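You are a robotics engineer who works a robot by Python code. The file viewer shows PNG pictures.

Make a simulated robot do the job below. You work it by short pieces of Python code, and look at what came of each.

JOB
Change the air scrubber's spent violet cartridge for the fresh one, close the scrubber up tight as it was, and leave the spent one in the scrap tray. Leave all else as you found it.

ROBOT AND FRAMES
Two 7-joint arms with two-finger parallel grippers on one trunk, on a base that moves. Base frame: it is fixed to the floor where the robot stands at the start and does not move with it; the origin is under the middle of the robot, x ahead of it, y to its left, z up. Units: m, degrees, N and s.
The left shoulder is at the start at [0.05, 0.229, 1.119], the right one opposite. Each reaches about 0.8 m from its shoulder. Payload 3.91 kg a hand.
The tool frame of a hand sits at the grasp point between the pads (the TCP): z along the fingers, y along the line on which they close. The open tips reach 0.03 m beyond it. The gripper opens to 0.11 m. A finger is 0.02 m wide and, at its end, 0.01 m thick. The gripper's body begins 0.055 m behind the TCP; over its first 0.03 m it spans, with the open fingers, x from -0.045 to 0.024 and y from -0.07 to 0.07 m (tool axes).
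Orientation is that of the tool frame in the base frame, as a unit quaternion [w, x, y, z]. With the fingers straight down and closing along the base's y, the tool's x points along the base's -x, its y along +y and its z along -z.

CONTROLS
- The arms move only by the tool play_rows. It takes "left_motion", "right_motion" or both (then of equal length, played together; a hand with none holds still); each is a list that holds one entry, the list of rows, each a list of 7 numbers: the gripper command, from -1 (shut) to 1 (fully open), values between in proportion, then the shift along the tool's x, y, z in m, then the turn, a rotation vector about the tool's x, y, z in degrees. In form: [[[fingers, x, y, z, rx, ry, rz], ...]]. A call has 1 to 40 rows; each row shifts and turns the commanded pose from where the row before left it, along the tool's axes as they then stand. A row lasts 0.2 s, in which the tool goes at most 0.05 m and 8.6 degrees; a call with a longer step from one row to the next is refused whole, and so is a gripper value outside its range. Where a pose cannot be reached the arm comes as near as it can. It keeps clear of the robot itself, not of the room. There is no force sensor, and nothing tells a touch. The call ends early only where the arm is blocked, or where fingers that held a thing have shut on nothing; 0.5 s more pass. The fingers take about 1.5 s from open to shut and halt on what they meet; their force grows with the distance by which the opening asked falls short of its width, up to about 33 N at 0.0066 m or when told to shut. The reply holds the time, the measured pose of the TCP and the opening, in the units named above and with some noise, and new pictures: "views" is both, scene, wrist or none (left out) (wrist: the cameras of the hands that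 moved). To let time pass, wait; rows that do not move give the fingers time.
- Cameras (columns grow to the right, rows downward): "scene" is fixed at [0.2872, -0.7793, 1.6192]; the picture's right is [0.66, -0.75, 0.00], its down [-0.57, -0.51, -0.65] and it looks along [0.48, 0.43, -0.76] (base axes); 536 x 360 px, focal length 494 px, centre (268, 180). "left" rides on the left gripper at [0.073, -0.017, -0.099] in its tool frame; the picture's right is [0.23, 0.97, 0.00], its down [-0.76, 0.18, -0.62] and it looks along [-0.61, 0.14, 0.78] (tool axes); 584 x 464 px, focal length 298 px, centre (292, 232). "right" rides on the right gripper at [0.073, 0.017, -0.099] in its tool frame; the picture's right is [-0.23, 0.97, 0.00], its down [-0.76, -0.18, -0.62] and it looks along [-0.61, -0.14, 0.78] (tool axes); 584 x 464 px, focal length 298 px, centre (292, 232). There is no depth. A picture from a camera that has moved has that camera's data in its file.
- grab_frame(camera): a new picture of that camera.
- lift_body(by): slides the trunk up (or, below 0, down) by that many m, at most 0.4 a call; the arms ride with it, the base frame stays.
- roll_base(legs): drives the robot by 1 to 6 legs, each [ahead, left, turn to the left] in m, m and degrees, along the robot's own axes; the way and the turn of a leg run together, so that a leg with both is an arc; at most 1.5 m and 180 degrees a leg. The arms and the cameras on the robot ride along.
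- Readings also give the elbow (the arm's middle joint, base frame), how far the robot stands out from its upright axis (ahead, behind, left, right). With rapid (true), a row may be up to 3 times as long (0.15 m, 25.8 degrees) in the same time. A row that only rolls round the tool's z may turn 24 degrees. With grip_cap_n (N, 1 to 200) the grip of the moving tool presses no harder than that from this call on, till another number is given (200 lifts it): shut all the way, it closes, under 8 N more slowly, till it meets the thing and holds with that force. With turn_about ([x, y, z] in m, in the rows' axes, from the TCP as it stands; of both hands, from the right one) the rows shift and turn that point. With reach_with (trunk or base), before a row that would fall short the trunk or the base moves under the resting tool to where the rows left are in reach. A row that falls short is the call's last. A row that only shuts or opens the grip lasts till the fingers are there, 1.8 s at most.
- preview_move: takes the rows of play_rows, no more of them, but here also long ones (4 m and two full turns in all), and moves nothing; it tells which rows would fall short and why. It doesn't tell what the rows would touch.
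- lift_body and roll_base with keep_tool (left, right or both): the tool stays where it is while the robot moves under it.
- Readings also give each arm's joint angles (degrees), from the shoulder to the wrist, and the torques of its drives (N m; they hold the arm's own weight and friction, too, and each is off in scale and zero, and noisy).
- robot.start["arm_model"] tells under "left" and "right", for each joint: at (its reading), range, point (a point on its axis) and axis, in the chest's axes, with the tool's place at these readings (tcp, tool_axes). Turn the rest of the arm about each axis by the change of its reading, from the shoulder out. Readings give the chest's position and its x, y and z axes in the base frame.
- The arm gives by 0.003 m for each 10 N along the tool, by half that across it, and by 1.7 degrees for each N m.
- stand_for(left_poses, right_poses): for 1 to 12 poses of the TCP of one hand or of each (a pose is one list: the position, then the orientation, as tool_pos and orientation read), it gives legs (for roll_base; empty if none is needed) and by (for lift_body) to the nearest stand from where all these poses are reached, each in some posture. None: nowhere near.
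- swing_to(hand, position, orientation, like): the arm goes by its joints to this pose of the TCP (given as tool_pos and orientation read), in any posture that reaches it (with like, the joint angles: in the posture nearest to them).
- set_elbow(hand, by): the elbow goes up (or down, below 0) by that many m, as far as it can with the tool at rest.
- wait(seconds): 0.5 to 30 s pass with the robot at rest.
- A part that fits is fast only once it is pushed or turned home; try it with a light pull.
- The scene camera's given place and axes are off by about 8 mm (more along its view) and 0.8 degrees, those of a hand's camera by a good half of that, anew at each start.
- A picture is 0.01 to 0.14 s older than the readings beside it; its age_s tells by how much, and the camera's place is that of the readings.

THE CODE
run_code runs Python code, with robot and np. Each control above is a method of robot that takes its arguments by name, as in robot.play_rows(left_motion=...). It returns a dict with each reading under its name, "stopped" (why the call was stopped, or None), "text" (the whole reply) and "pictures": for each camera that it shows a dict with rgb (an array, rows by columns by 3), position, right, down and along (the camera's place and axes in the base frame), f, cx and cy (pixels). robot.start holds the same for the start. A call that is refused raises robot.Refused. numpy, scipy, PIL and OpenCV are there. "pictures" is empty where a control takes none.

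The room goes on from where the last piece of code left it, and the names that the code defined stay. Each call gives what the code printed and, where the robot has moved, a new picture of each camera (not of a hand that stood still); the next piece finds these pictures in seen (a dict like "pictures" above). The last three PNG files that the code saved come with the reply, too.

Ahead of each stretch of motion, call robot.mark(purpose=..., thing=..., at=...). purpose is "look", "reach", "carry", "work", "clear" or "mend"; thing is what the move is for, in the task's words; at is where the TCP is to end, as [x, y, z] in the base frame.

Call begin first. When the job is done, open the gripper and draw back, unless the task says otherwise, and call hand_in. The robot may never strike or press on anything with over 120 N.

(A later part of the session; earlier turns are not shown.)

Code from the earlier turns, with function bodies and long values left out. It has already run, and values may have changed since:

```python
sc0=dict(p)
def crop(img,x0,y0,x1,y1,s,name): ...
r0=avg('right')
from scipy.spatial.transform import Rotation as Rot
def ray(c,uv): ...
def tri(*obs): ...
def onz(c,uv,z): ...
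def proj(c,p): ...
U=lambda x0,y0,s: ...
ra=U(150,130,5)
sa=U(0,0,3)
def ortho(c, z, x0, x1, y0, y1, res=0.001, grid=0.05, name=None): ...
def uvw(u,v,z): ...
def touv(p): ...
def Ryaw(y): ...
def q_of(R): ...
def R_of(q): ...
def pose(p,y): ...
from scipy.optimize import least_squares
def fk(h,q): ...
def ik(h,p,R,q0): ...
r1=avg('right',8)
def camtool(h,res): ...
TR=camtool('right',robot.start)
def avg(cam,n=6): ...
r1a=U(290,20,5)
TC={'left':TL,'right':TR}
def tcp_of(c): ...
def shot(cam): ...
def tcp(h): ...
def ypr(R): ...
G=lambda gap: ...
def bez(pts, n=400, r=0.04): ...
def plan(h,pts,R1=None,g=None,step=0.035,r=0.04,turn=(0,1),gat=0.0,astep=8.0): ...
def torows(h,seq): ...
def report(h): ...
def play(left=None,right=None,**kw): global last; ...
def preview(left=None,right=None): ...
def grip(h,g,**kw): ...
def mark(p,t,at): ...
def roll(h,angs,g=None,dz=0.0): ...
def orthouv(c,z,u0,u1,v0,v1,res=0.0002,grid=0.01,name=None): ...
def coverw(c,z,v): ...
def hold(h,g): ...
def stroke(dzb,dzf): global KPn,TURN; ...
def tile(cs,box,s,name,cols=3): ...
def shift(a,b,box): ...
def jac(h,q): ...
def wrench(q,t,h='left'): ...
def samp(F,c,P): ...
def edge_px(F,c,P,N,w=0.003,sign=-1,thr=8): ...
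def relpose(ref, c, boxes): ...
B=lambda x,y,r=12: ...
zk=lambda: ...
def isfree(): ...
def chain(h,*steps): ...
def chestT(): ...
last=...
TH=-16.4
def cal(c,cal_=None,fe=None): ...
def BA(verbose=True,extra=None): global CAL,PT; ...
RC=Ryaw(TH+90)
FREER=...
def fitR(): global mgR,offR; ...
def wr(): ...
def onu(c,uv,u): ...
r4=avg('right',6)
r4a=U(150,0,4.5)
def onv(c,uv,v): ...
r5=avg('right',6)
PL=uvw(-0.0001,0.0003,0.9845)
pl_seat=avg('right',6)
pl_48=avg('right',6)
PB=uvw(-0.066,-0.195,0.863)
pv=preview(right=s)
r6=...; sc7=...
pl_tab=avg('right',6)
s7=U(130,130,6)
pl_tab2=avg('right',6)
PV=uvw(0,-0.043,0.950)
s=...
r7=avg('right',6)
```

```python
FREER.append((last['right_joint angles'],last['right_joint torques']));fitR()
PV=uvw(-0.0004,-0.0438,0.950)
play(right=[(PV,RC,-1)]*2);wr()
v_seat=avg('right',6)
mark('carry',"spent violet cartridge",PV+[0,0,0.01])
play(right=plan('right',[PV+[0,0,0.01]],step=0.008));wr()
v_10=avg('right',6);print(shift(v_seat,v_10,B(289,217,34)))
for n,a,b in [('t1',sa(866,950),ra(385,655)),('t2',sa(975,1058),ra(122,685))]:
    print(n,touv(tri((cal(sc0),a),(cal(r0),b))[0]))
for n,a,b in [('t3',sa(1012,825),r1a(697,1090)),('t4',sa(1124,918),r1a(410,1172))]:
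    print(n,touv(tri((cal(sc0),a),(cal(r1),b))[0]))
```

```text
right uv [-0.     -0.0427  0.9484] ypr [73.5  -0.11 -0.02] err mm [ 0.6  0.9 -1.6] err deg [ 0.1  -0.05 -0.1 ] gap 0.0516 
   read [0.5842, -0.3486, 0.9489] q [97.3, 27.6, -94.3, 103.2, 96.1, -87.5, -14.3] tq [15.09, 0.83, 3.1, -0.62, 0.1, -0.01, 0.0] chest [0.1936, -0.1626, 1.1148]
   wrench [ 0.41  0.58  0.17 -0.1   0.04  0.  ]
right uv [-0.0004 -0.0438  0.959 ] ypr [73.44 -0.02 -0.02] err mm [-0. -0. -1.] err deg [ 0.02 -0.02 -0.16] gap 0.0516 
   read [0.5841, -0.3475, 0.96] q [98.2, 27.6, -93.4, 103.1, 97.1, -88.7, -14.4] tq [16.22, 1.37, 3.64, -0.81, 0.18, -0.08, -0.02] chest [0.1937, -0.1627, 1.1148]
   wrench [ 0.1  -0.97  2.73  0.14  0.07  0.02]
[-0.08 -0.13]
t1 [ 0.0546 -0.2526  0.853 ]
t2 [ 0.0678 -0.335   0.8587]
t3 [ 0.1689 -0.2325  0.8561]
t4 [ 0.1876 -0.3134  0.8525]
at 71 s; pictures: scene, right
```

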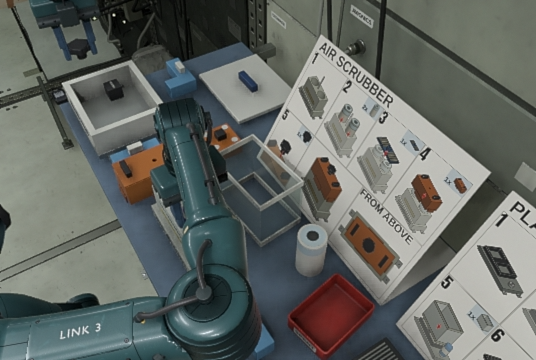

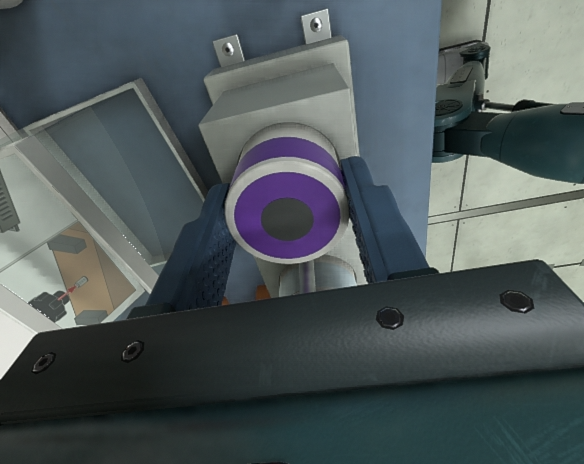

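```python
PT_=uvw(0.117,-0.283,0.924)
mark('carry',"spent violet cartridge",PT_)
play(right=plan('right',[PV+[0,0,0.075]],step=0.022));wr()
v_75=avg('right',6);print(shift(v_seat,v_75,B(289,217,34)))
s=plan('right',[PV+[0,0,0.098],uvw(0.117,-0.283,1.03),PT_+[0,0,0.012]],step=0.038,r=[0.018,0.05])
pv=preview(right=s)
if 'every row' in pv['text']:
    play(right=s);wr()
    r8=avg('right',6);sc8=avg('scene',8)
    crop(sc8['rgb'],140,140,400,360,6,'a.png')
```

```text
right uv [-0.0017 -0.0449  1.0253] ypr [73.48 -0.13  0.07] err mm [-1.6 -0.7  0.3] err deg [ 0.14  0.03 -0.12] gap 0.0516 
   read [0.583, -0.3489, 1.0252] q [103.4, 27.1, -88.3, 100.5, 103.3, -95.4, -15.4] tq [15.91, 0.76, 3.46, -1.22, 0.13, -0.06, -0.04] chest [0.1936, -0.1626, 1.1148]
   wrench [ 0.84  0.78  2.39 -0.19  0.15  0.04]
[-0.02 -0.11]
11 rows: every row is in reach
right uv [ 0.1178 -0.2839  0.9344] ypr [73.51 -0.07 -0.03] err mm [ 0.5 -1.1 -1.6] err deg [ 0.05 -0.05 -0.09] gap 0.0516 
   read [0.6287, -0.6124, 0.9351] q [93.4, 47.5, -93.4, 77.7, 92.5, -89.5, -59.5] tq [17.51, 0.55, 3.46, -0.56, 0.12, -0.12, -0.05] chest [0.1937, -0.1627, 1.1147]
   wrench [ 1.77 -0.09  3.77 -0.07  0.41  0.05]
at 75 s; pictures: scene, right, a.png
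```

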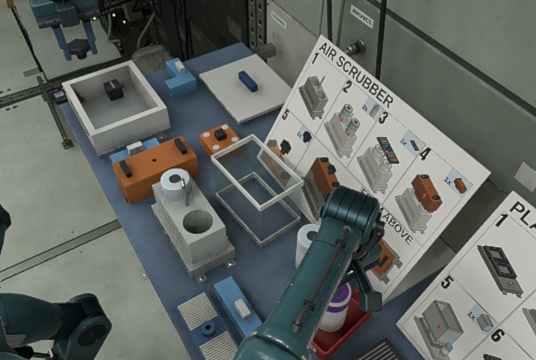

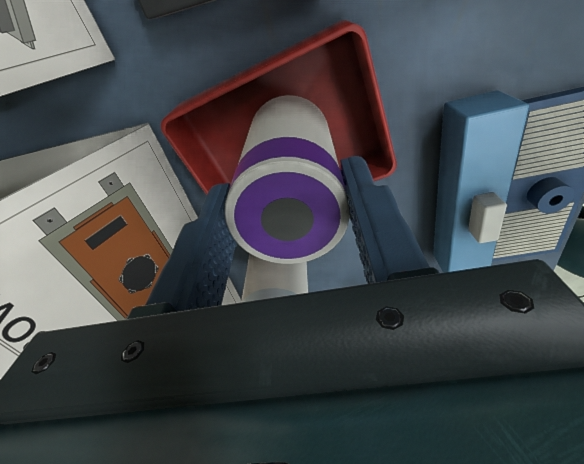

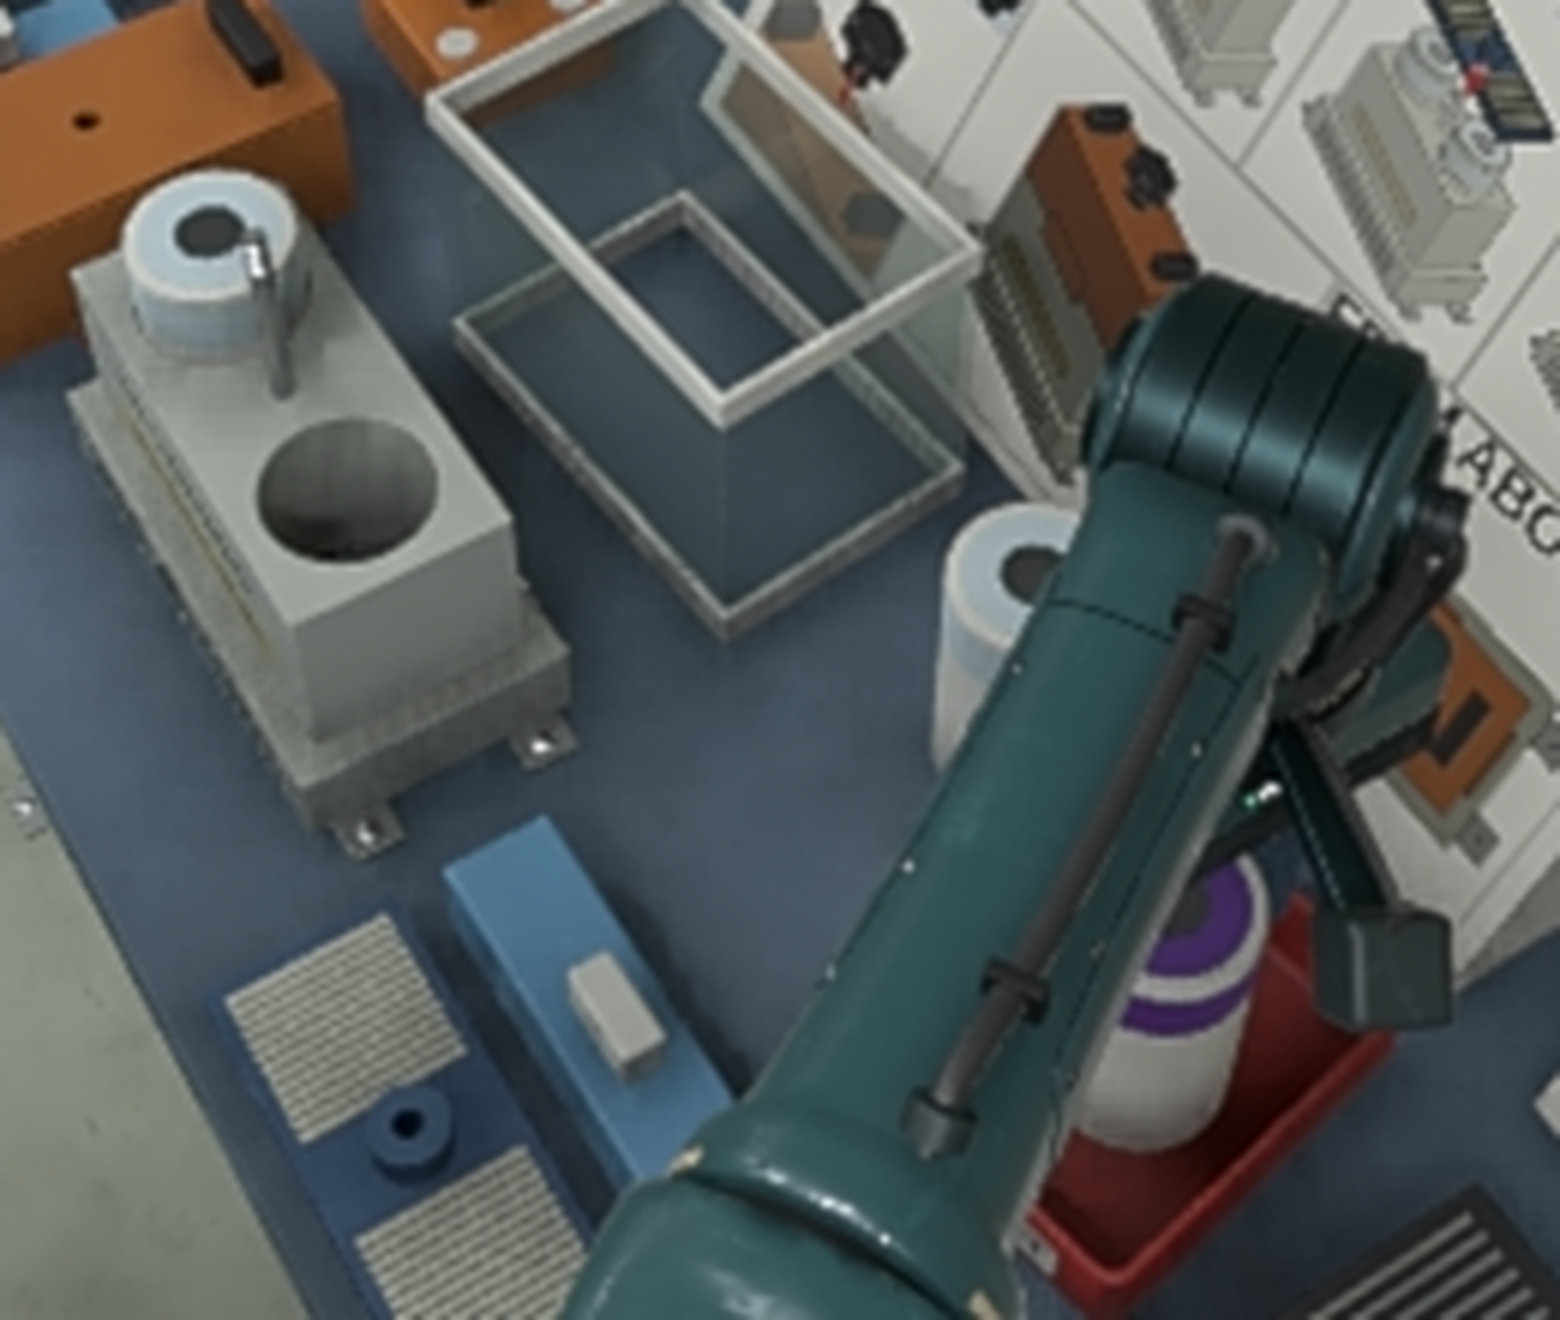

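```python
PT_=uvw(0.117,-0.283,0.9235)
play(right=plan('right',[PT_],step=0.008));wr()
r9=avg('right',4);print(shift(r8,r9,B(289,217,34)))
```

```text
right uv [ 0.117  -0.2827  0.9221] ypr [73.48 -0.09  0.04] err mm [ 0.1  0.2 -1.4] err deg [ 0.1   0.01 -0.12] gap 0.0516 
   read [0.6291, -0.6115, 0.9226] q [92.1, 47.5, -93.6, 77.6, 91.8, -88.3, -59.5] tq [17.04, 0.86, 3.4, -0.29, 0.08, 0.04, -0.01] chest [0.1937, -0.1628, 1.1146]
   wrench [-0.07 -0.01  2.73 -0.03 -0.1   0.01]
[-0.07 -0.22]
at 76 s; pictures: scene, right
```

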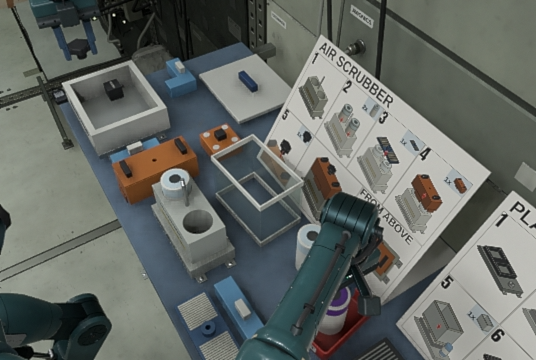

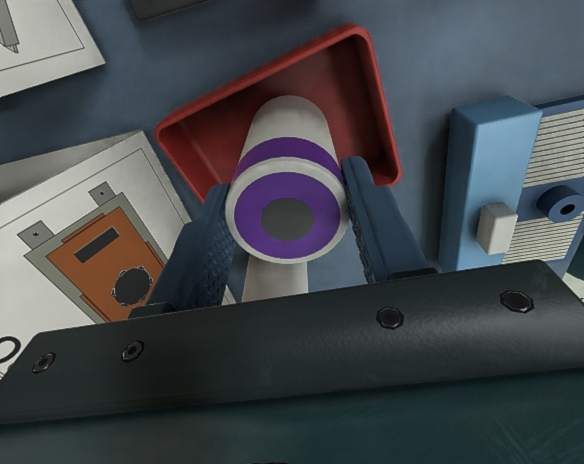

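```python
PT_=uvw(0.117,-0.283,0.921)
play(right=plan('right',[PT_],step=0.008));wr()
r9=avg('right',4);print(shift(r8,r9,B(289,217,34)))
```

```text
right uv [ 0.1166 -0.2823  0.9219] ypr [73.48 -0.1   0.  ] err mm [-0.2  0.7  0.9] err deg [ 0.1  -0.03 -0.12] gap 0.0516 
   read [0.6289, -0.611, 0.9224] q [92.0, 47.5, -93.5, 77.6, 91.8, -88.2, -59.5] tq [13.78, 0.55, 2.46, -0.26, 0.08, 0.08, -0.03] chest [0.1934, -0.1624, 1.1148]
   wrench [ 1.26  0.47 -2.37 -0.07  0.11  0.03]
[-0.08 -0.19]
at 76 s; pictures: scene
```

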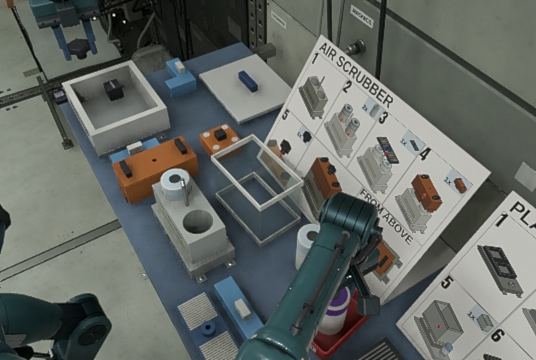

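```python
mark('clear',"spent violet cartridge",PT_)
grip('right',G(0.072));FREER.append((last['right_joint angles'],last['right_joint torques']))
PF=uvw(0.1522,-0.1752,0.921)
s=plan('right',[uvw(0.117,-0.28,0.972),uvw(0.1522,-0.18,0.972),PF],step=0.03,r=0.025)
mark('reach',"fresh cartridge",PF)
play(right=s);FREER.append((last['right_joint angles'],last['right_joint torques']));fitR();wr()
r10=avg('right',6)
def disc(c,guess=(289,217),rad=0.0109):
    # 3D centre of the dark disc in tool axes, from its outline
    T=cal(TR);F=c['rgb'].astype(float)[...,2]
    o,d=ray(T,guess);p=o+d*(0.004-o[2])/d[2];a=np.linspace(0,2*np.pi,72,endpoint=False);N=np.stack([np.cos(a),np.sin(a),0*a],1)
    for it in range(3):
        E,ok=edge_px(F,T,p+N*rad,N,0.004 if it==0 else 0.0015,sign=1,thr=10)
        def f(x):
            Q=np.array([onz(T,e,x[2]) for e in E[ok]]);return (np.linalg.norm(Q[:,:2]-x[:2],axis=1)-rad)*1000
        s=least_squares(f,p,x_scale=0.001,loss='soft_l1',f_scale=0.2);p=s.x
    return (p*1000).round(2),int(ok.sum()),round(float(np.abs(s.fun).mean()),2)
for c in (r7,v_seat,v_75,r9,r10): print(disc(c))
```

```text
right uv [ 0.1158 -0.283   0.9194] ypr [73.58 -0.03 -0.04] err mm [-1.1  0.4 -1.6] err deg [ 0.02 -0.05 -0.02] gap 0.0723 
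   read [0.6299, -0.6123, 0.9208] q [91.8, 47.4, -93.6, 77.7, 91.7, -88.0, -59.4] tq [16.0, 1.25, 2.99, 0.06, 0.11, 0.0, 0.0] chest [0.1936, -0.1626, 1.1146]
right uv [ 0.1519 -0.1744  0.9188] ypr [73.52 -0.07  0.04] err mm [-0.1  0.9 -2.2] err deg [ 0.07  0.02 -0.08] gap 0.0723 
   read [0.6938, -0.5173, 0.9209] q [92.0, 30.2, -94.4, 67.5, 93.0, -87.4, -52.4] tq [18.25, 1.17, 2.73, -0.31, 0.09, 0.0, 0.0] chest [0.1937, -0.1626, 1.1146]
   wrench [ 0.09 -0.48  0.88  0.06 -0.03  0.  ]
(array([1.45, 0.76, 2.75]), 72, 0.06)
(array([0.92, 0.15, 2.81]), 72, 0.07)
(array([0.96, 0.15, 2.76]), 72, 0.06)
(array([0.92, 0.16, 2.79]), 72, 0.07)
(array([-0.04, -2.18,  4.99]), 72, 0.06)
at 79 s; pictures: scene, right
```

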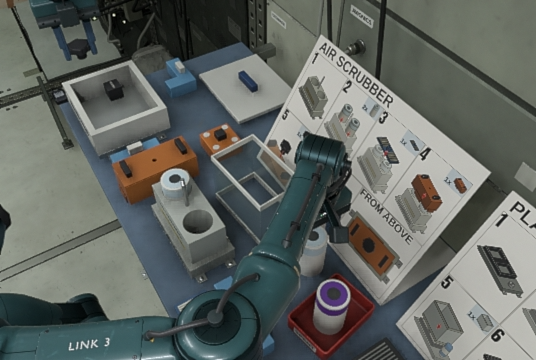

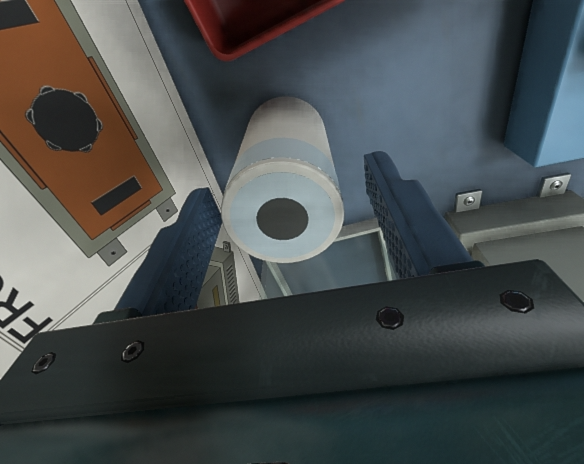

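```python
PF2=PF+RC.apply([-0.0001,-0.0023,0.001])
play(right=[(PF2,RC,-1)]*2);wr()
f_0=avg('right',6);print(disc(f_0))
mark('carry',"fresh cartridge",PV)
s=plan('right',[PF2+[0,0,0.05],uvw(0.06,-0.135,1.045),PV+[0,0,0.1],PV+[0,0,0.075]],step=0.032,r=[0.03,0.04,0.018])
for p,R,g in s: print(touv(p))
```

```text
right uv [ 0.1539 -0.1758  0.9193] ypr [73.52 -0.08 -0.03] err mm [-0.8 -0.5 -0.7] err deg [ 0.07 -0.05 -0.08] gap 0.0509 
   read [0.6954, -0.5189, 0.9198] q [91.8, 29.7, -94.4, 66.5, 92.8, -87.4, -52.9] tq [18.53, 1.2, 2.5, 0.07, 0.11, 0.07, 0.03] chest [0.1936, -0.1626, 1.1145]
   wrench [-2.62 -0.62  0.75  0.13 -0.59 -0.03]
(array([-0.4 , -0.05,  4.08]), 72, 0.05)
[ 0.1545 -0.1751  0.9363]
[ 0.1497 -0.1731  0.9652]
[ 0.1324 -0.1657  0.9876]
[ 0.1104 -0.1564  1.005 ]
[ 0.0883 -0.147   1.0225]
[ 0.0665 -0.1337  1.0372]
[ 0.0466 -0.1136  1.0453]
[ 0.0298 -0.0893  1.0475]
[ 0.0134 -0.0647  1.0489]
[-0.     -0.0444  1.0383]
[-0.0004 -0.0438  1.025 ]
at 80 s; pictures: scene, right
```

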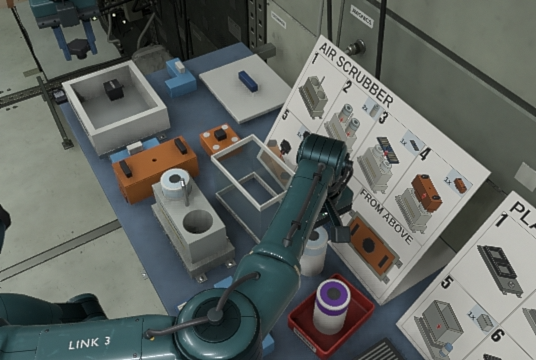

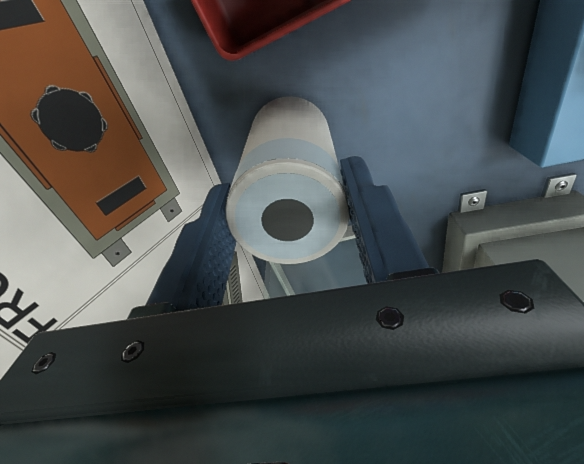

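```python
play(right=s);wr()
f_75=avg('right',6);print(disc(f_75))
tile([v_75,f_75],(190,0,390,280),4,'a.png',2)
```

```text
right uv [-0.0003 -0.0436  1.0246] ypr [73.48  0.01 -0.02] err mm [ 0.1  0.1 -0.4] err deg [-0.02 -0.01 -0.12] gap 0.0512 
   read [0.5837, -0.3482, 1.0256] q [103.5, 26.9, -88.2, 100.2, 103.3, -95.5, -15.4] tq [15.61, 0.95, 3.39, -1.05, 0.08, 0.03, 0.01] chest [0.1938, -0.1629, 1.1147]
   wrench [-0.06  0.29  1.2  -0.02 -0.07 -0.01]
(array([-0.48, -0.14,  4.15]), 72, 0.05)
at 83 s; pictures: scene, right, a.png
```

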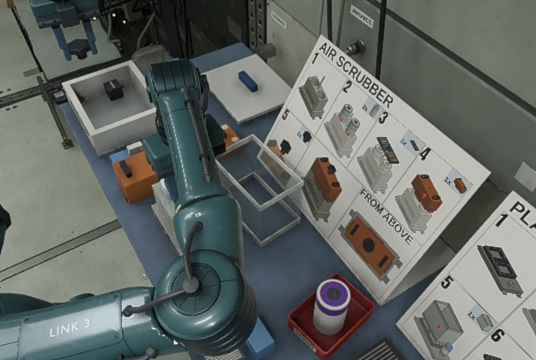

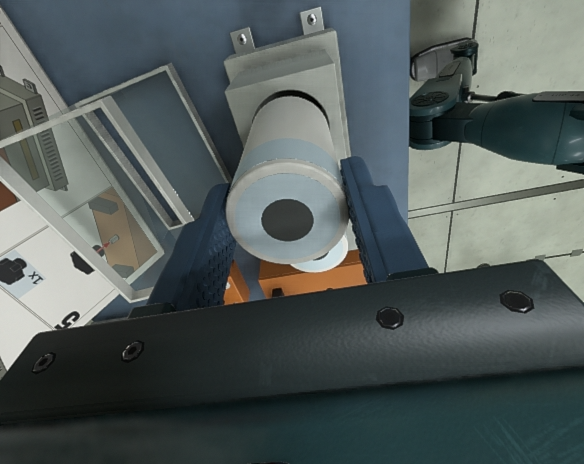

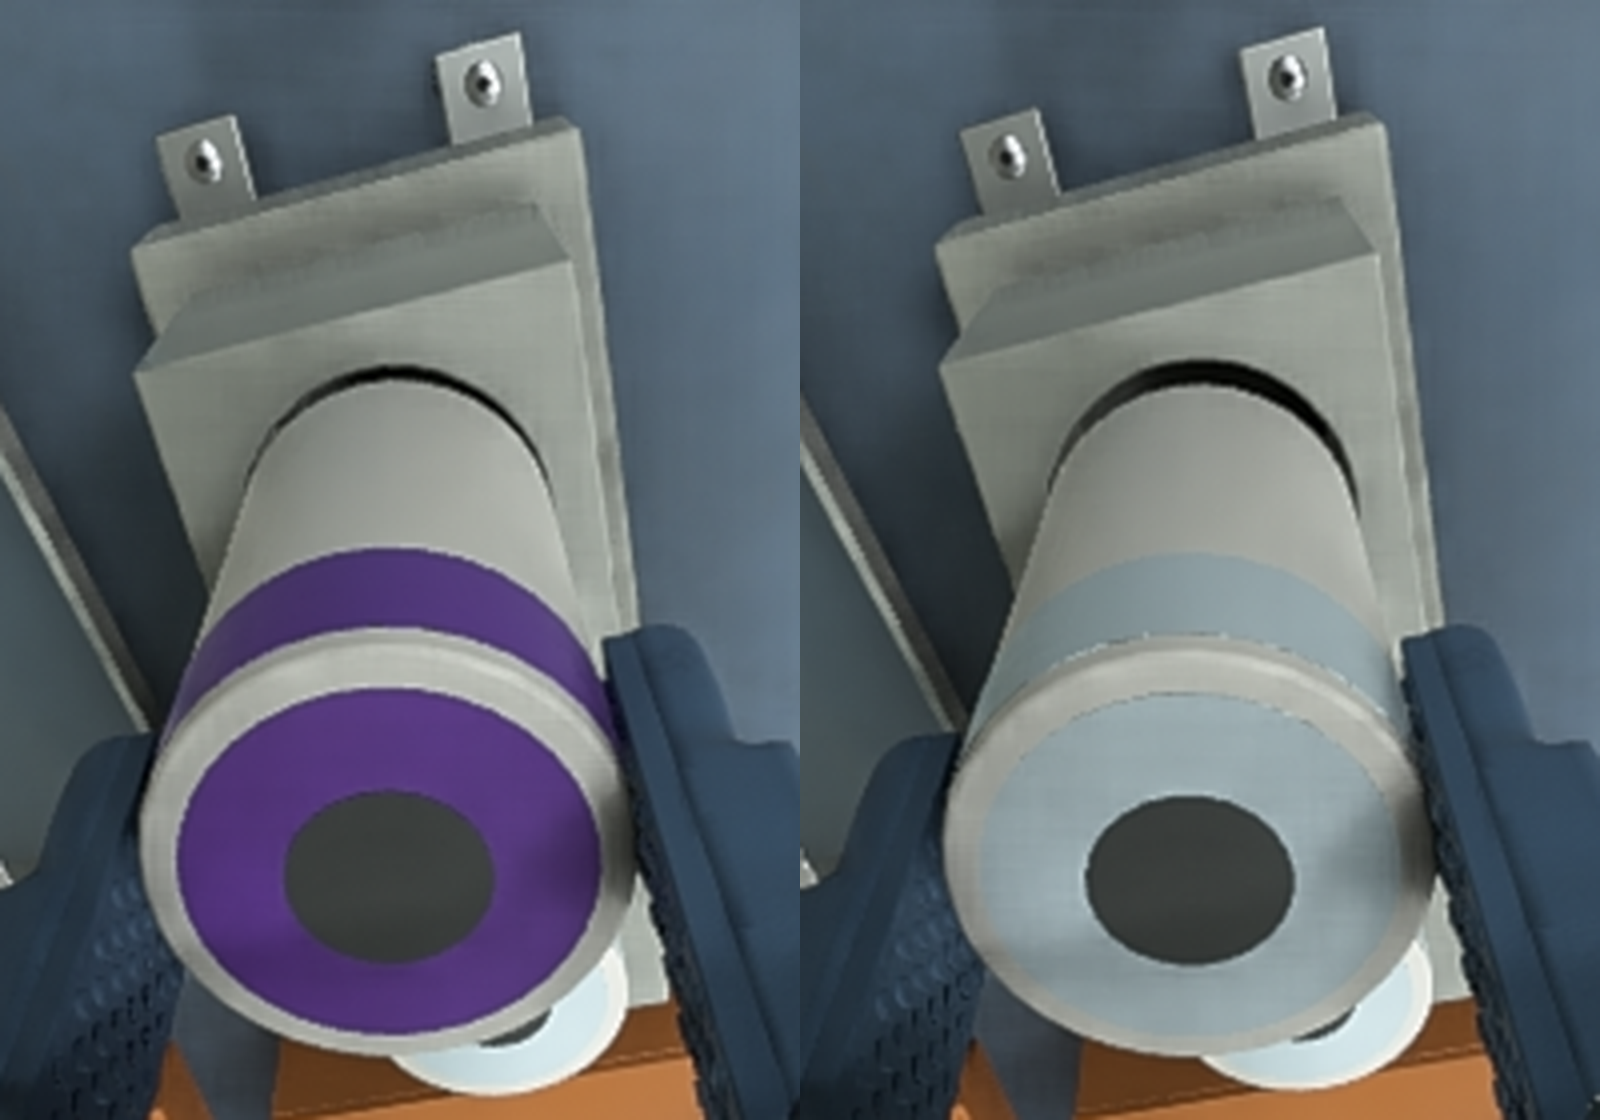

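```python
def circ(c,cc,p,rad,a0,a1,sign,fixr=False,ch=None,w=0.002):
    F=c['rgb'].astype(float).mean(2) if ch is None else ch
    a=np.radians(np.linspace(a0,a1,50));N=np.stack([np.cos(a),np.sin(a),0*a],1);p=np.array(p,float)
    for it in range(2):
        E,ok=edge_px(F,cc,p+N*rad,N,w,sign=sign,thr=8)
        Q=np.array([onz(cc,e,p[2]) for e in E[ok]])
        s=least_squares(lambda x:(np.linalg.norm(Q[:,:2]-x[:2],axis=1)-(rad if fixr else x[2]))*1000,np.r_[p[:2],rad],x_scale=0.001,loss='soft_l1',f_scale=0.2)
        p[:2]=s.x[:2];rad=s.x[2]
    return p,rad,int(ok.sum()),round(float(np.abs(s.fun).mean()),2)
p,rad,n,e=circ(sc8,cal(sc8),uvw(0,-0.043,0.9165),0.0272,0,360,1,w=0.004);print(touv(p),rad,n,e)
for c in (v_75,f_75):
    t,R=tcp_of(c)
    p,rad,n,e=circ(c,cal(c),uvw(0,-0.043,0.9165),0.0273,TH-90-65,TH-90+65,1,True);print('hole',touv(p),n,e)
    p2,rad,n,e=circ(c,cal(c),t+[0,0,-0.098],0.026,TH-90-55,TH-90+55,-1,True);print('foot',touv(p2),n,e,'diff',(touv(p)-touv(p2))*1000)
orthouv(cal(f_75),0.9165,-0.05,0.05,-0.1,0.0,0.0001,0.01,'a.png');
```

```text
[-0.0013 -0.0451  0.9165] 0.02634855620176294 50 0.19
hole [-0.0012 -0.043   0.9165] 48 0.1
foot [-0.0019 -0.0448  0.9273] 50 0.06 diff [  0.7003   1.7506 -10.8424]
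hole [-0.0008 -0.0428  0.9165] 49 0.12
foot [-0.0006 -0.043   0.9266] 50 0.07 diff [ -0.2337   0.1807 -10.0886]
at 83 s; pictures: a.png
```

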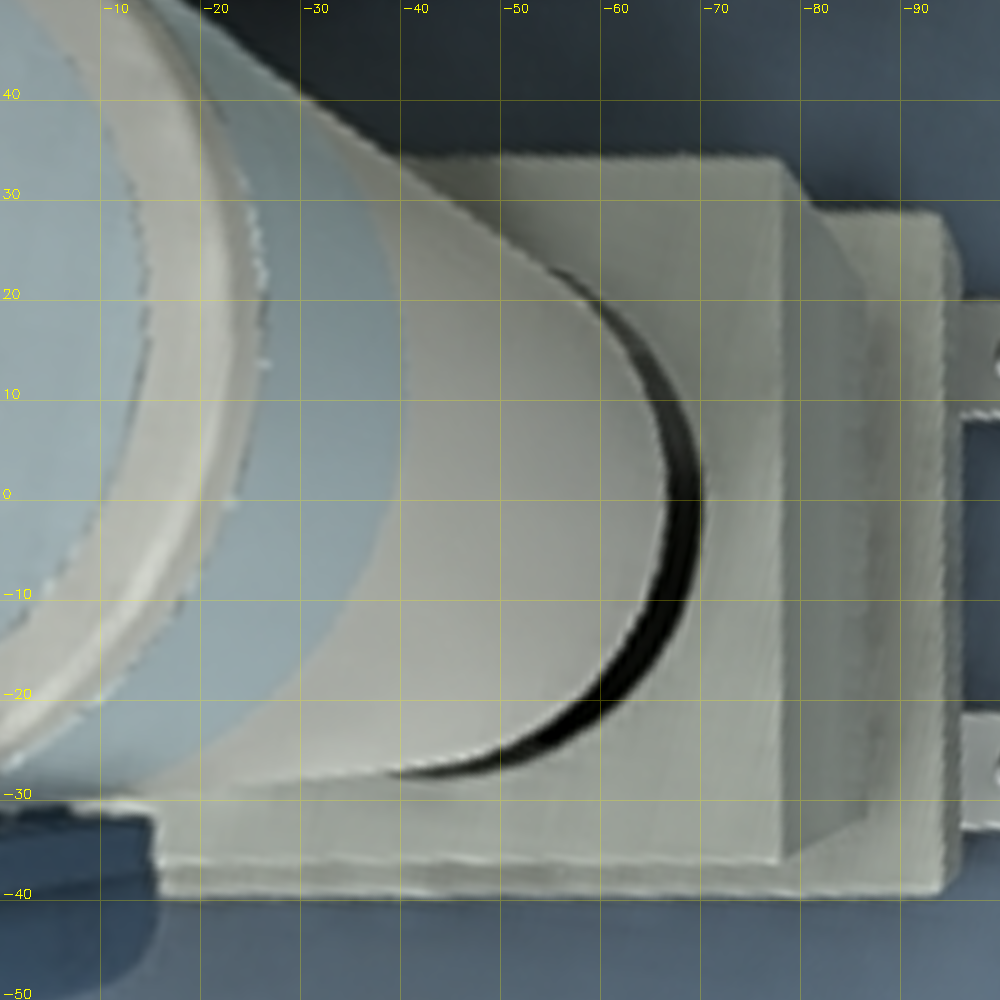

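```python
PV2=uvw(-0.0006,-0.0441,0.950)
play(right=plan('right',[PV2+[0,0,0.060]],step=0.008));F=wr()
c=avg('right',3);print(disc(c))
if F[2]>-3:
    play(right=plan('right',[PV2+[0,0,0.006]],step=0.02)+[(PV2+[0,0,0.001],RC,-1),(PV2+[0,0,-0.002],RC,-1)]);F=wr()
    f_seat=avg('right',4);print(disc(f_seat))
    tile([v_seat,f_seat],(190,0,390,280),4,'a.png',2)
```

```text
right uv [-0.0011 -0.0432  1.0109] ypr [73.47 -0.08 -0.03] err mm [-0.2  1.   0.9] err deg [ 0.07 -0.05 -0.13] gap 0.0512 
   read [0.5847, -0.3482, 1.0105] q [101.9, 27.3, -89.1, 101.2, 101.7, -94.2, -15.2] tq [15.85, 1.57, 3.47, -0.77, 0.09, 0.01, 0.01] chest [0.1938, -0.1626, 1.1147]
   wrench [-1.37 -1.88  1.25  0.38 -0.31 -0.01]
(array([-0.46, -0.13,  4.14]), 72, 0.05)
right uv [-0.0001 -0.0446  0.9493] ypr [73.5  -0.05 -0.17] err mm [ 0.3 -0.6  1.3] err deg [ 0.   -0.18 -0.1 ] gap 0.0512 
   read [0.5842, -0.3491, 0.9489] q [96.7, 27.8, -93.6, 103.4, 95.5, -88.1, -14.2] tq [13.58, 1.35, 2.65, -0.7, 0.12, 0.07, -0.06] chest [0.1935, -0.1614, 1.1147]
   wrench [ 1.35 -0.55 -2.58  0.22  0.24  0.06]
(array([-0.48, -0.14,  4.16]), 72, 0.05)
at 85 s; pictures: scene, right, a.png
```

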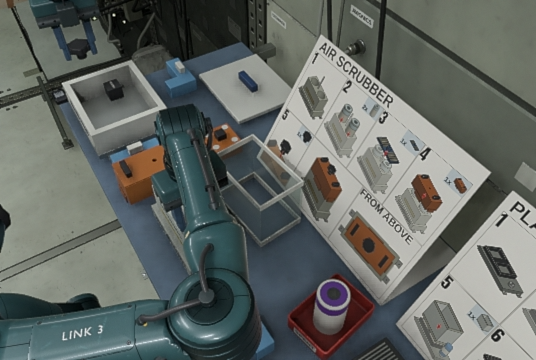

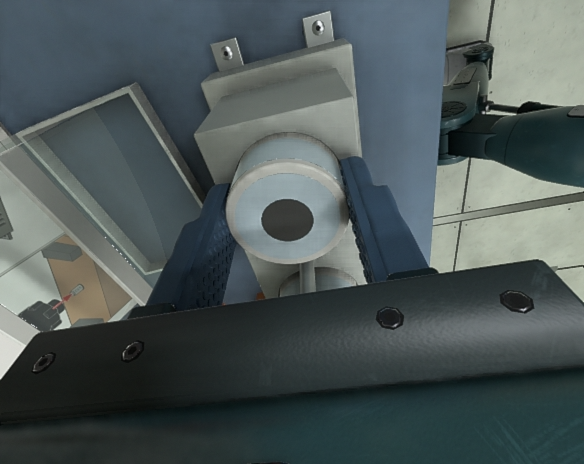

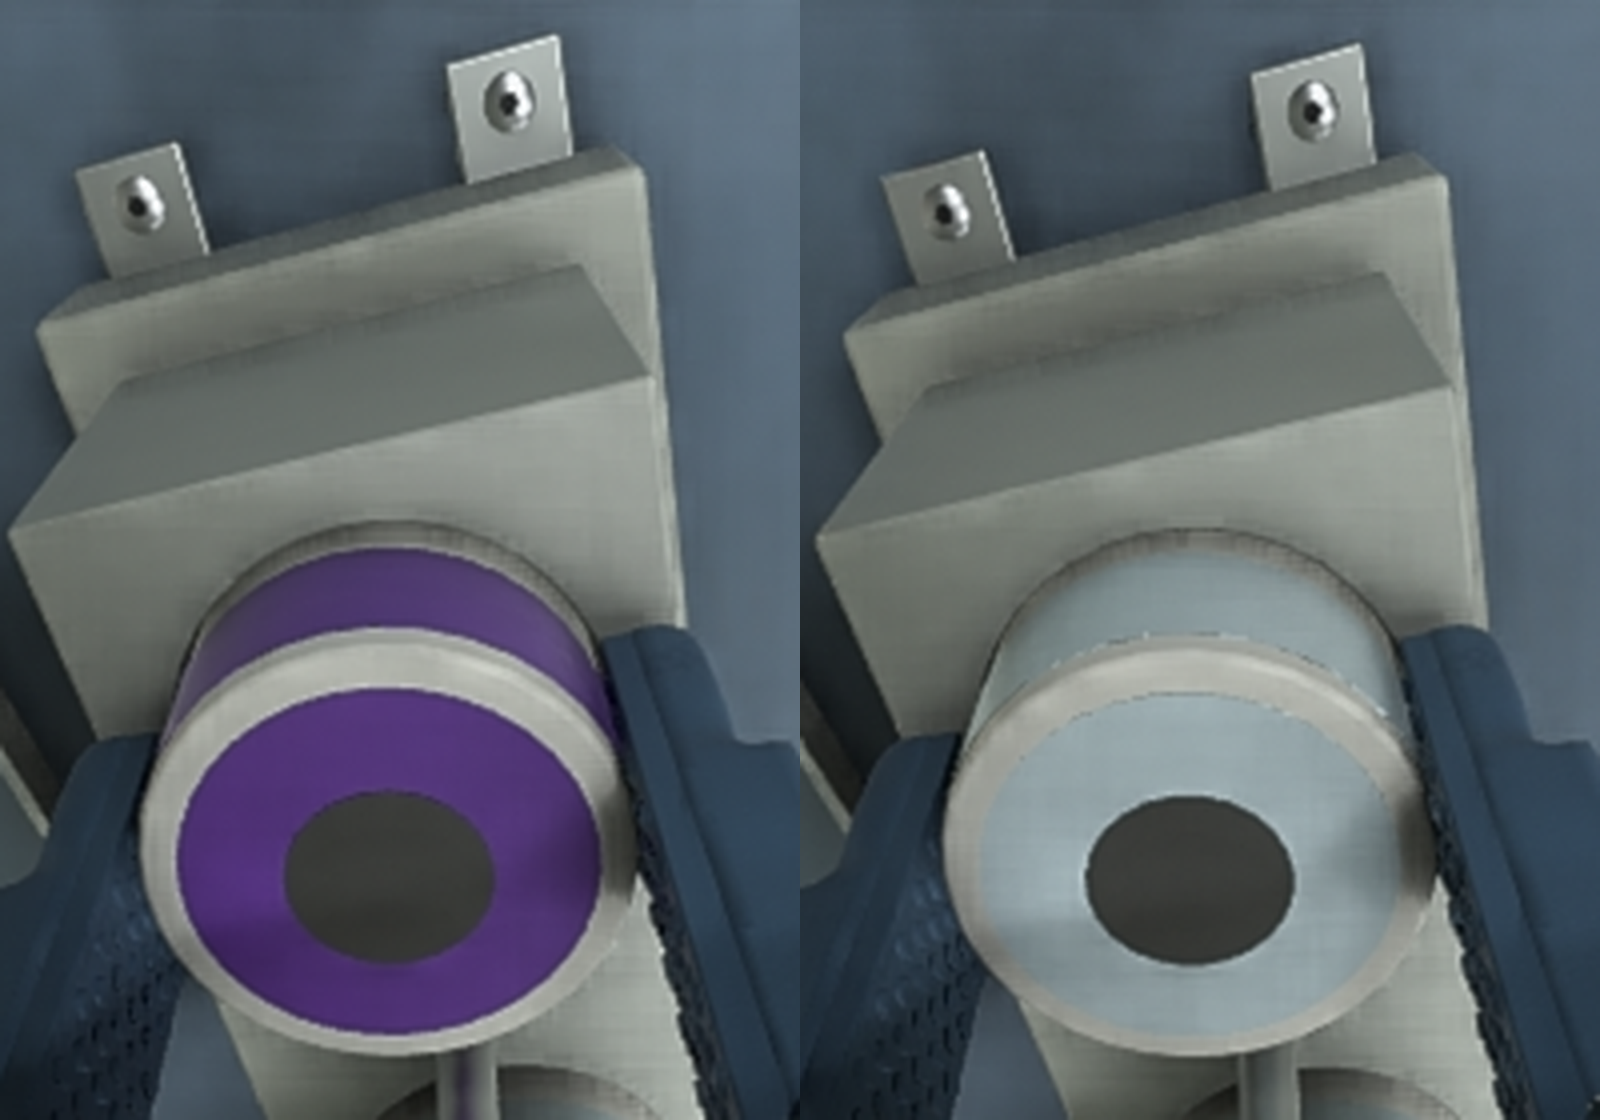

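```python
mark('clear',"fresh cartridge",PV2)
grip('right',G(0.068))
PB2=uvw(-0.066,-0.195,0.860)
s=plan('right',[PV2+[0,0,0.045],uvw(-0.066,-0.19,0.97),PB2],g=G(0.038),step=0.036,r=[0.03,0.06],gat=0.42)
mark('reach',"air scrubber's filter plate",PB2)
play(right=s);wr()
r11=avg('right',6)
def platepose(c,x0=None):
    # plate's pose in tool axes from the edges of its slats
    T=cal(TR);F=c['rgb'].astype(float)[...,0]
    P=[];N=[]
    for k in range(13):
        x=0.0178+k*0.004
        for sg in (1,-1): P.append([x,sg*0.0265,0]);N.append([0,sg,0])
    for y in np.linspace(-0.022,0.022,12):
        P.append([0.0678,y,0]);N.append([1,0,0]);P.append([0.0162,y,0]);N.append([-1,0,0])
    for y in np.linspace(-0.012,0.006,8): P.append([-0.0678,y,0]);N.append([-1,0,0])
    P=np.array(P);N=np.array(N,float);x=np.array([0,0,0.0315,0,0,0.]) if x0 is None else x0
    for it in range(4):
        R=Rot.from_rotvec(x[3:]);Pw=R.apply(P)+x[:3];Nw=R.apply(N)
        t=np.linspace(0.0035,-0.0025,121);v=samp(F,T,Pw[:,None]+t[None,:,None]*Nw[:,None]);E=[];ok=[]
        for k in range(len(P)):
            lo,hi=np.median(v[k,:15]),v[k].max();th=(lo+hi)/2;i=np.argmax(v[k]>th);ok.append(hi-lo>40 and i>3);i=max(i,1)
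            tt=np.interp(th,v[k,i-1:i+1],t[i-1:i+1]);E.append(ray(T,proj(T,Pw[k]+tt*Nw[k]))[1])
        E=np.array(E);ok=np.array(ok)
        def f(x):
            Ri=Rot.from_rotvec(x[3:]).inv();o=Ri.apply(T['position']-x[:3]);d=Ri.apply(E[ok]);Q=o-d*(o[2]/d[:,2:3]);return ((Q-P[ok])*N[ok]).sum(1)*1000
        s=least_squares(f,x,x_scale=0.001,loss='soft_l1',f_scale=0.2);x=s.x
    print('plate in tool mm',(x[:3]*1000).round(2),'deg',np.degrees(x[3:]).round(2),ok.sum(),np.abs(s.fun).mean().round(2));return x
for c in (r5,pl_seat,pl_48,pl_tab,pl_tab2,r11): platepose(c)
```

```text
right uv [-0.0006 -0.0439  0.947 ] ypr [73.57 -0.09 -0.17] err mm [ 0.1  0.2 -1. ] err deg [ 0.04 -0.18 -0.03] gap 0.068 
   read [0.5843, -0.3495, 0.9467] q [96.5, 27.8, -93.7, 103.5, 95.3, -87.9, -14.2] tq [14.8, 1.14, 3.11, -0.73, 0.22, -0.11, -0.04] chest [0.1936, -0.1613, 1.1146]
right uv [-0.0665 -0.1956  0.8599] ypr [73.6  -0.16 -0.15] err mm [-0.6 -0.4 -0.1] err deg [ 0.11 -0.18 -0.  ] gap 0.0381 
   read [0.4776, -0.4734, 0.8586] q [87.8, 58.9, -101.1, 124.9, 81.5, -79.9, -22.7] tq [11.7, 1.6, 2.56, 0.74, 0.11, -0.02, 0.01] chest [0.1927, -0.1633, 1.1145]
   wrench [-0.44 -1.12  0.59  0.22 -0.1  -0.01]
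plate in tool mm [-0.4   0.62 31.48] deg [-0.38 -0.6  -0.17] 58 0.03
plate in tool mm [-0.46 -0.33 31.5 ] deg [-0.21 -0.62 -0.17] 56 0.04
plate in tool mm [-0.45 -0.32 31.46] deg [-0.23 -0.68 -0.18] 56 0.04
plate in tool mm [-0.46 -0.31 31.51] deg [-0.15 -0.7  -0.19] 56 0.04
plate in tool mm [-0.44 -0.3  35.43] deg [-0.39 -0.68 -0.21] 58 0.04
plate in tool mm [-0.59 -0.48 32.07] deg [-0.4  -0.68 -0.23] 58 0.03
at 88 s; pictures: scene, right
```

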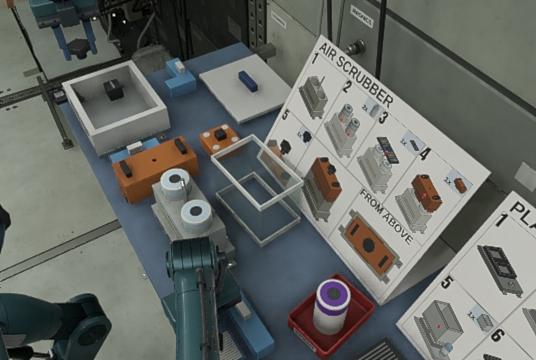

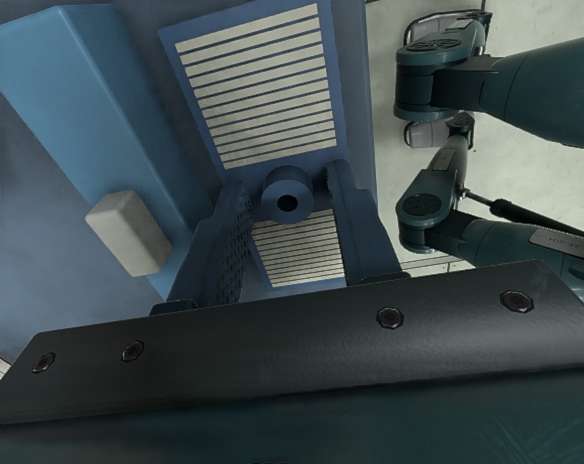

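```python
grip('right',-1)
mark('carry',"air scrubber's filter plate",PL)
s=plan('right',[uvw(-0.066,-0.195,1.04),PL+[0,0,0.078],PL+[0,0,0.048]],step=0.036,r=[0.07,0.02])
play(right=s);wr()
r12=avg('right',6);platepose(r12)
def dpose(ref,c,boxes,verbose=True):
    # where the hand is now, in the tool axes of the reference picture
    T=dict(TC[ref['cam']]);T['rgb']=ref['rgb'];Tc=cal(T);zt=tcp_of(ref)[0][2];P=[];Q=[]
    for b,z in boxes:
        try: d=shift(ref,c,b)
        except Exception as e: continue
        m=np.array([(b[0]+b[2])/2,(b[1]+b[3])/2]);P.append(onz(Tc,m,zt-z));Q.append(m+d)
        if verbose: print(m,z,d,end=' | ')
    P=np.array(P);Q=np.array(Q)
    f=lambda x:np.r_[(proj(Tc,Rot.from_rotvec(x[3:]).inv().apply(P-x[:3]))-Q).ravel(),x[3:]*30]
    s=least_squares(f,np.zeros(6),x_scale=0.001,loss='soft_l1',f_scale=0.15)
    print('\n hand moved (tool mm)',(s.x[:3]*1000).round(2),np.degrees(s.x[3:]).round(2),np.abs(s.fun).mean().round(2));return s.x
bxp=[(B(66,14,13),0.943),(B(147,12,11),0.826),(B(102,258,12),0.943),(B(155,190,12),0.826),(B(57,225,20),0.90),(B(42,286,14),0.955),(B(20,120,19),0.85),(B(484,261,10),0.0),(B(457,190,14),0.0),(B(440,205,30),0.0)]
dpose(pl_48,r12,bxp);dpose(r4,r12,bxp[:7]);dpose(r4,pl_48,bxp[:7])
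for c,uv in [(r4,r4a(623,770)),(r5,U(200,100,7)(624,911))]: print('rod top in tool',onz(cal(TR),uv,(1.035 if c is r4 else 0.9835)-0.9868)*1000)
platepose(r4,np.array([0,0,0.083,0,0,0]));
```

```text
right uv [-0.0659 -0.1958  0.86  ] ypr [73.58 -0.16 -0.14] err mm [-0.1 -0.8  0. ] err deg [ 0.11 -0.18 -0.02] gap 0.0222 
   read [0.4792, -0.4752, 0.8599] q [87.8, 58.9, -101.1, 124.8, 81.6, -79.9, -22.9] tq [10.93, 0.83, 2.52, 0.65, 0.15, -0.04, 0.0] chest [0.1928, -0.1633, 1.1145]
right uv [-0.0006  0.0023  1.0323] ypr [73.53 -0.17 -0.15] err mm [ 0.1  2.1 -0.2] err deg [ 0.12 -0.19 -0.07] gap 0.0222 
   read [0.5978, -0.3057, 1.0326] q [104.9, 19.1, -88.8, 95.1, 104.4, -94.6, -12.9] tq [15.43, 1.79, 3.04, -0.9, 0.13, 0.0, 0.02] chest [0.1932, -0.1623, 1.1149]
   wrench [-1.34 -1.57 -0.18  0.32 -0.26 -0.02]
plate in tool mm [-1.08 -0.32 32.08] deg [-0.46 -0.63 -0.19] 56 0.04
[66. 14.] 0.943 [-1.05 -2.18] | [147.  12.] 0.826 [-0.43 -1.53] | [102. 258.] 0.943 [ 0.11 -1.33] | [155. 190.] 0.826 [-0.31 -1.04] | [ 57. 225.] 0.9 [-0.08 -1.25] | [ 42. 286.] 0.955 [ 0.05 -1.36] | [ 20. 120.] 0.85 [-0.14 -1.33] | [484. 261.] 0.0 [ 0.63 -0.36] | [457. 190.] 0.0 [ 0.6  -0.52] | [440. 205.] 0.0 [ 0.57 -0.5 ] | 
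 hand moved (tool mm) [-0.97  0.27 -0.41] [ 0.1  -0.04  0.06] 0.06
[66. 14.] 0.943 [-3.82 -1.8 ] | [147.  12.] 0.826 [-1.29 -1.31] | [102. 258.] 0.943 [-1.19  1.09] | [155. 190.] 0.826 [-0.75  0.37] | [ 57. 225.] 0.9 [-1.51  0.8 ] | [ 42. 286.] 0.955 [-1.26  1.  ] | [ 20. 120.] 0.85 [-1.8  -0.04] | 
 hand moved (tool mm) [-0.93 -0.12  2.42] [ 0.09 -0.05  0.12] 0.1
[66. 14.] 0.943 [-2.76  0.29] | [147.  12.] 0.826 [-0.78  0.37] | [102. 258.] 0.943 [-1.26  2.36] | [155. 190.] 0.826 [-0.6   1.43] | [ 57. 225.] 0.9 [-1.49  2.06] | [ 42. 286.] 0.955 [-1.32  2.33] | [ 20. 120.] 0.85 [-1.72  1.26] | 
 hand moved (tool mm) [-0.11 -0.3   2.78] [-0.01  0.06  0.05] 0.08
rod top in tool [ 0.321  -0.0579 48.2   ]
rod top in tool [ 0.4397  0.8782 -3.3   ]
plate in tool mm [-0.23 -0.46 83.25] deg [-0.46 -0.81 -0.09] 58 0.05
at 92 s; pictures: scene, right
```

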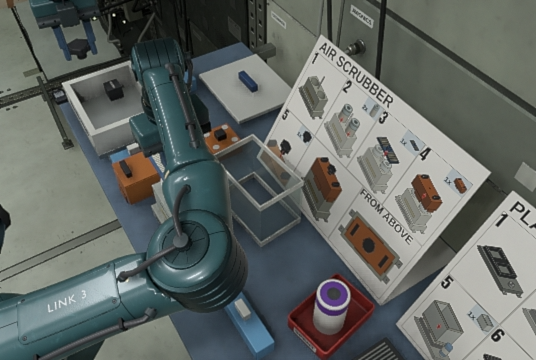

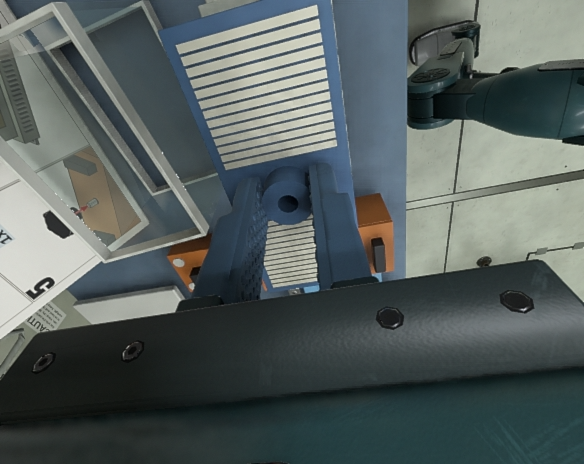

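```python
PL2=PL+RC.apply([0.0015,-0.0001,0])
play(right=plan('right',[PL2+[0,0,0.0435]],step=0.008));wr()
r13=avg('right',6);x=platepose(r13);d=dpose(pl_48,r13,bxp,False)
ex=(x[:2]+d[:2])*1000-[-0.45,-0.32];print('offset',ex)
if np.linalg.norm(ex)<0.7:
    play(right=plan('right',[PL2+[0,0,0.036]],step=0.005));F=wr()
    r14=avg('right',4);x=platepose(r14)
```

```text
right uv [-0.0004 -0.0021  1.0274] ypr [73.59 -0.04 -0.02] err mm [-0.6 -0.8 -0.6] err deg [ 0.03 -0.03 -0.01] gap 0.0222 
   read [0.5981, -0.3083, 1.0273] q [104.4, 19.5, -89.0, 95.4, 104.0, -94.3, -13.1] tq [15.14, 1.08, 2.99, -0.97, 0.09, 0.02, 0.03] chest [0.1932, -0.1622, 1.1149]
   wrench [-0.17  0.75 -0.37 -0.1  -0.08 -0.03]
plate in tool mm [-1.08 -0.32 32.11] deg [-0.42 -0.57 -0.18] 56 0.04

 hand moved (tool mm) [ 1.32 -0.15  3.57] [ 0.06 -0.02  0.07] 0.15
offset [ 0.6906 -0.1479]
at 92 s; pictures: scene, right
```

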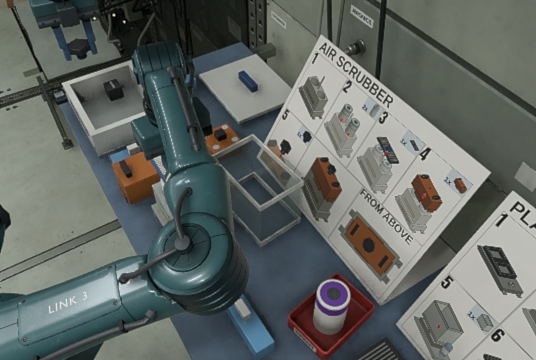

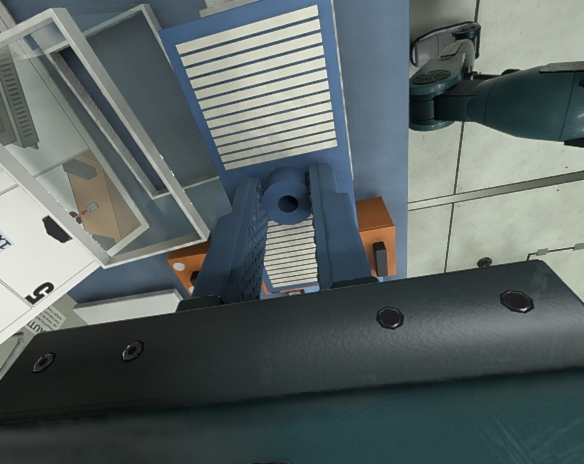

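```python
PL2=PL+RC.apply([0.001,0,0])
play(right=plan('right',[PL2+[0,0,0.035]],step=0.005));F=wr()
r14=avg('right',4);x=platepose(r14)
if F[2]>-3 and abs(x[2]-0.0321)<0.0005:
    play(right=plan('right',[PL2+[0,0,0.004]],step=0.012)+[(PL2+[0,0,0.0],RC,-1)]);F=wr()
    r15=avg('right',4);x=platepose(r15)
    orthouv(cal(r15),0.952,-0.06,0.06,-0.1,0.1,0.000125,0.01,'a.png')
```

```text
right uv [-0.0002 -0.0007  1.0184] ypr [73.62 -0.13 -0.08] err mm [-0.1  0.1 -1.1] err deg [ 0.1  -0.12  0.02] gap 0.0222 
   read [0.5978, -0.3071, 1.0193] q [104.8, 19.6, -90.7, 95.8, 104.3, -92.7, -13.2] tq [15.07, 1.75, 2.99, -0.95, 0.05, 0.02, 0.0] chest [0.1938, -0.1622, 1.1134]
   wrench [-0.87 -1.42 -0.69  0.3  -0.25  0.  ]
plate in tool mm [-1.08 -0.32 32.11] deg [-0.4  -0.57 -0.18] 56 0.04
right uv [ 0.0002 -0.0006  0.9842] ypr [73.51 -0.14 -0.09] err mm [ 0.3  0.  -0.3] err deg [ 0.11 -0.13 -0.09] gap 0.0222 
   read [0.5974, -0.308, 0.9847] q [101.4, 19.9, -92.6, 97.5, 100.7, -89.8, -12.3] tq [15.26, 1.54, 3.12, -0.92, 0.06, -0.03, -0.01] chest [0.1938, -0.1621, 1.1134]
   wrench [ 0.23 -0.54 -0.08  0.09 -0.02  0.01]
plate in tool mm [-1.08 -0.32 32.12] deg [-0.4  -0.58 -0.18] 56 0.04
at 95 s; pictures: scene, right, a.png
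```

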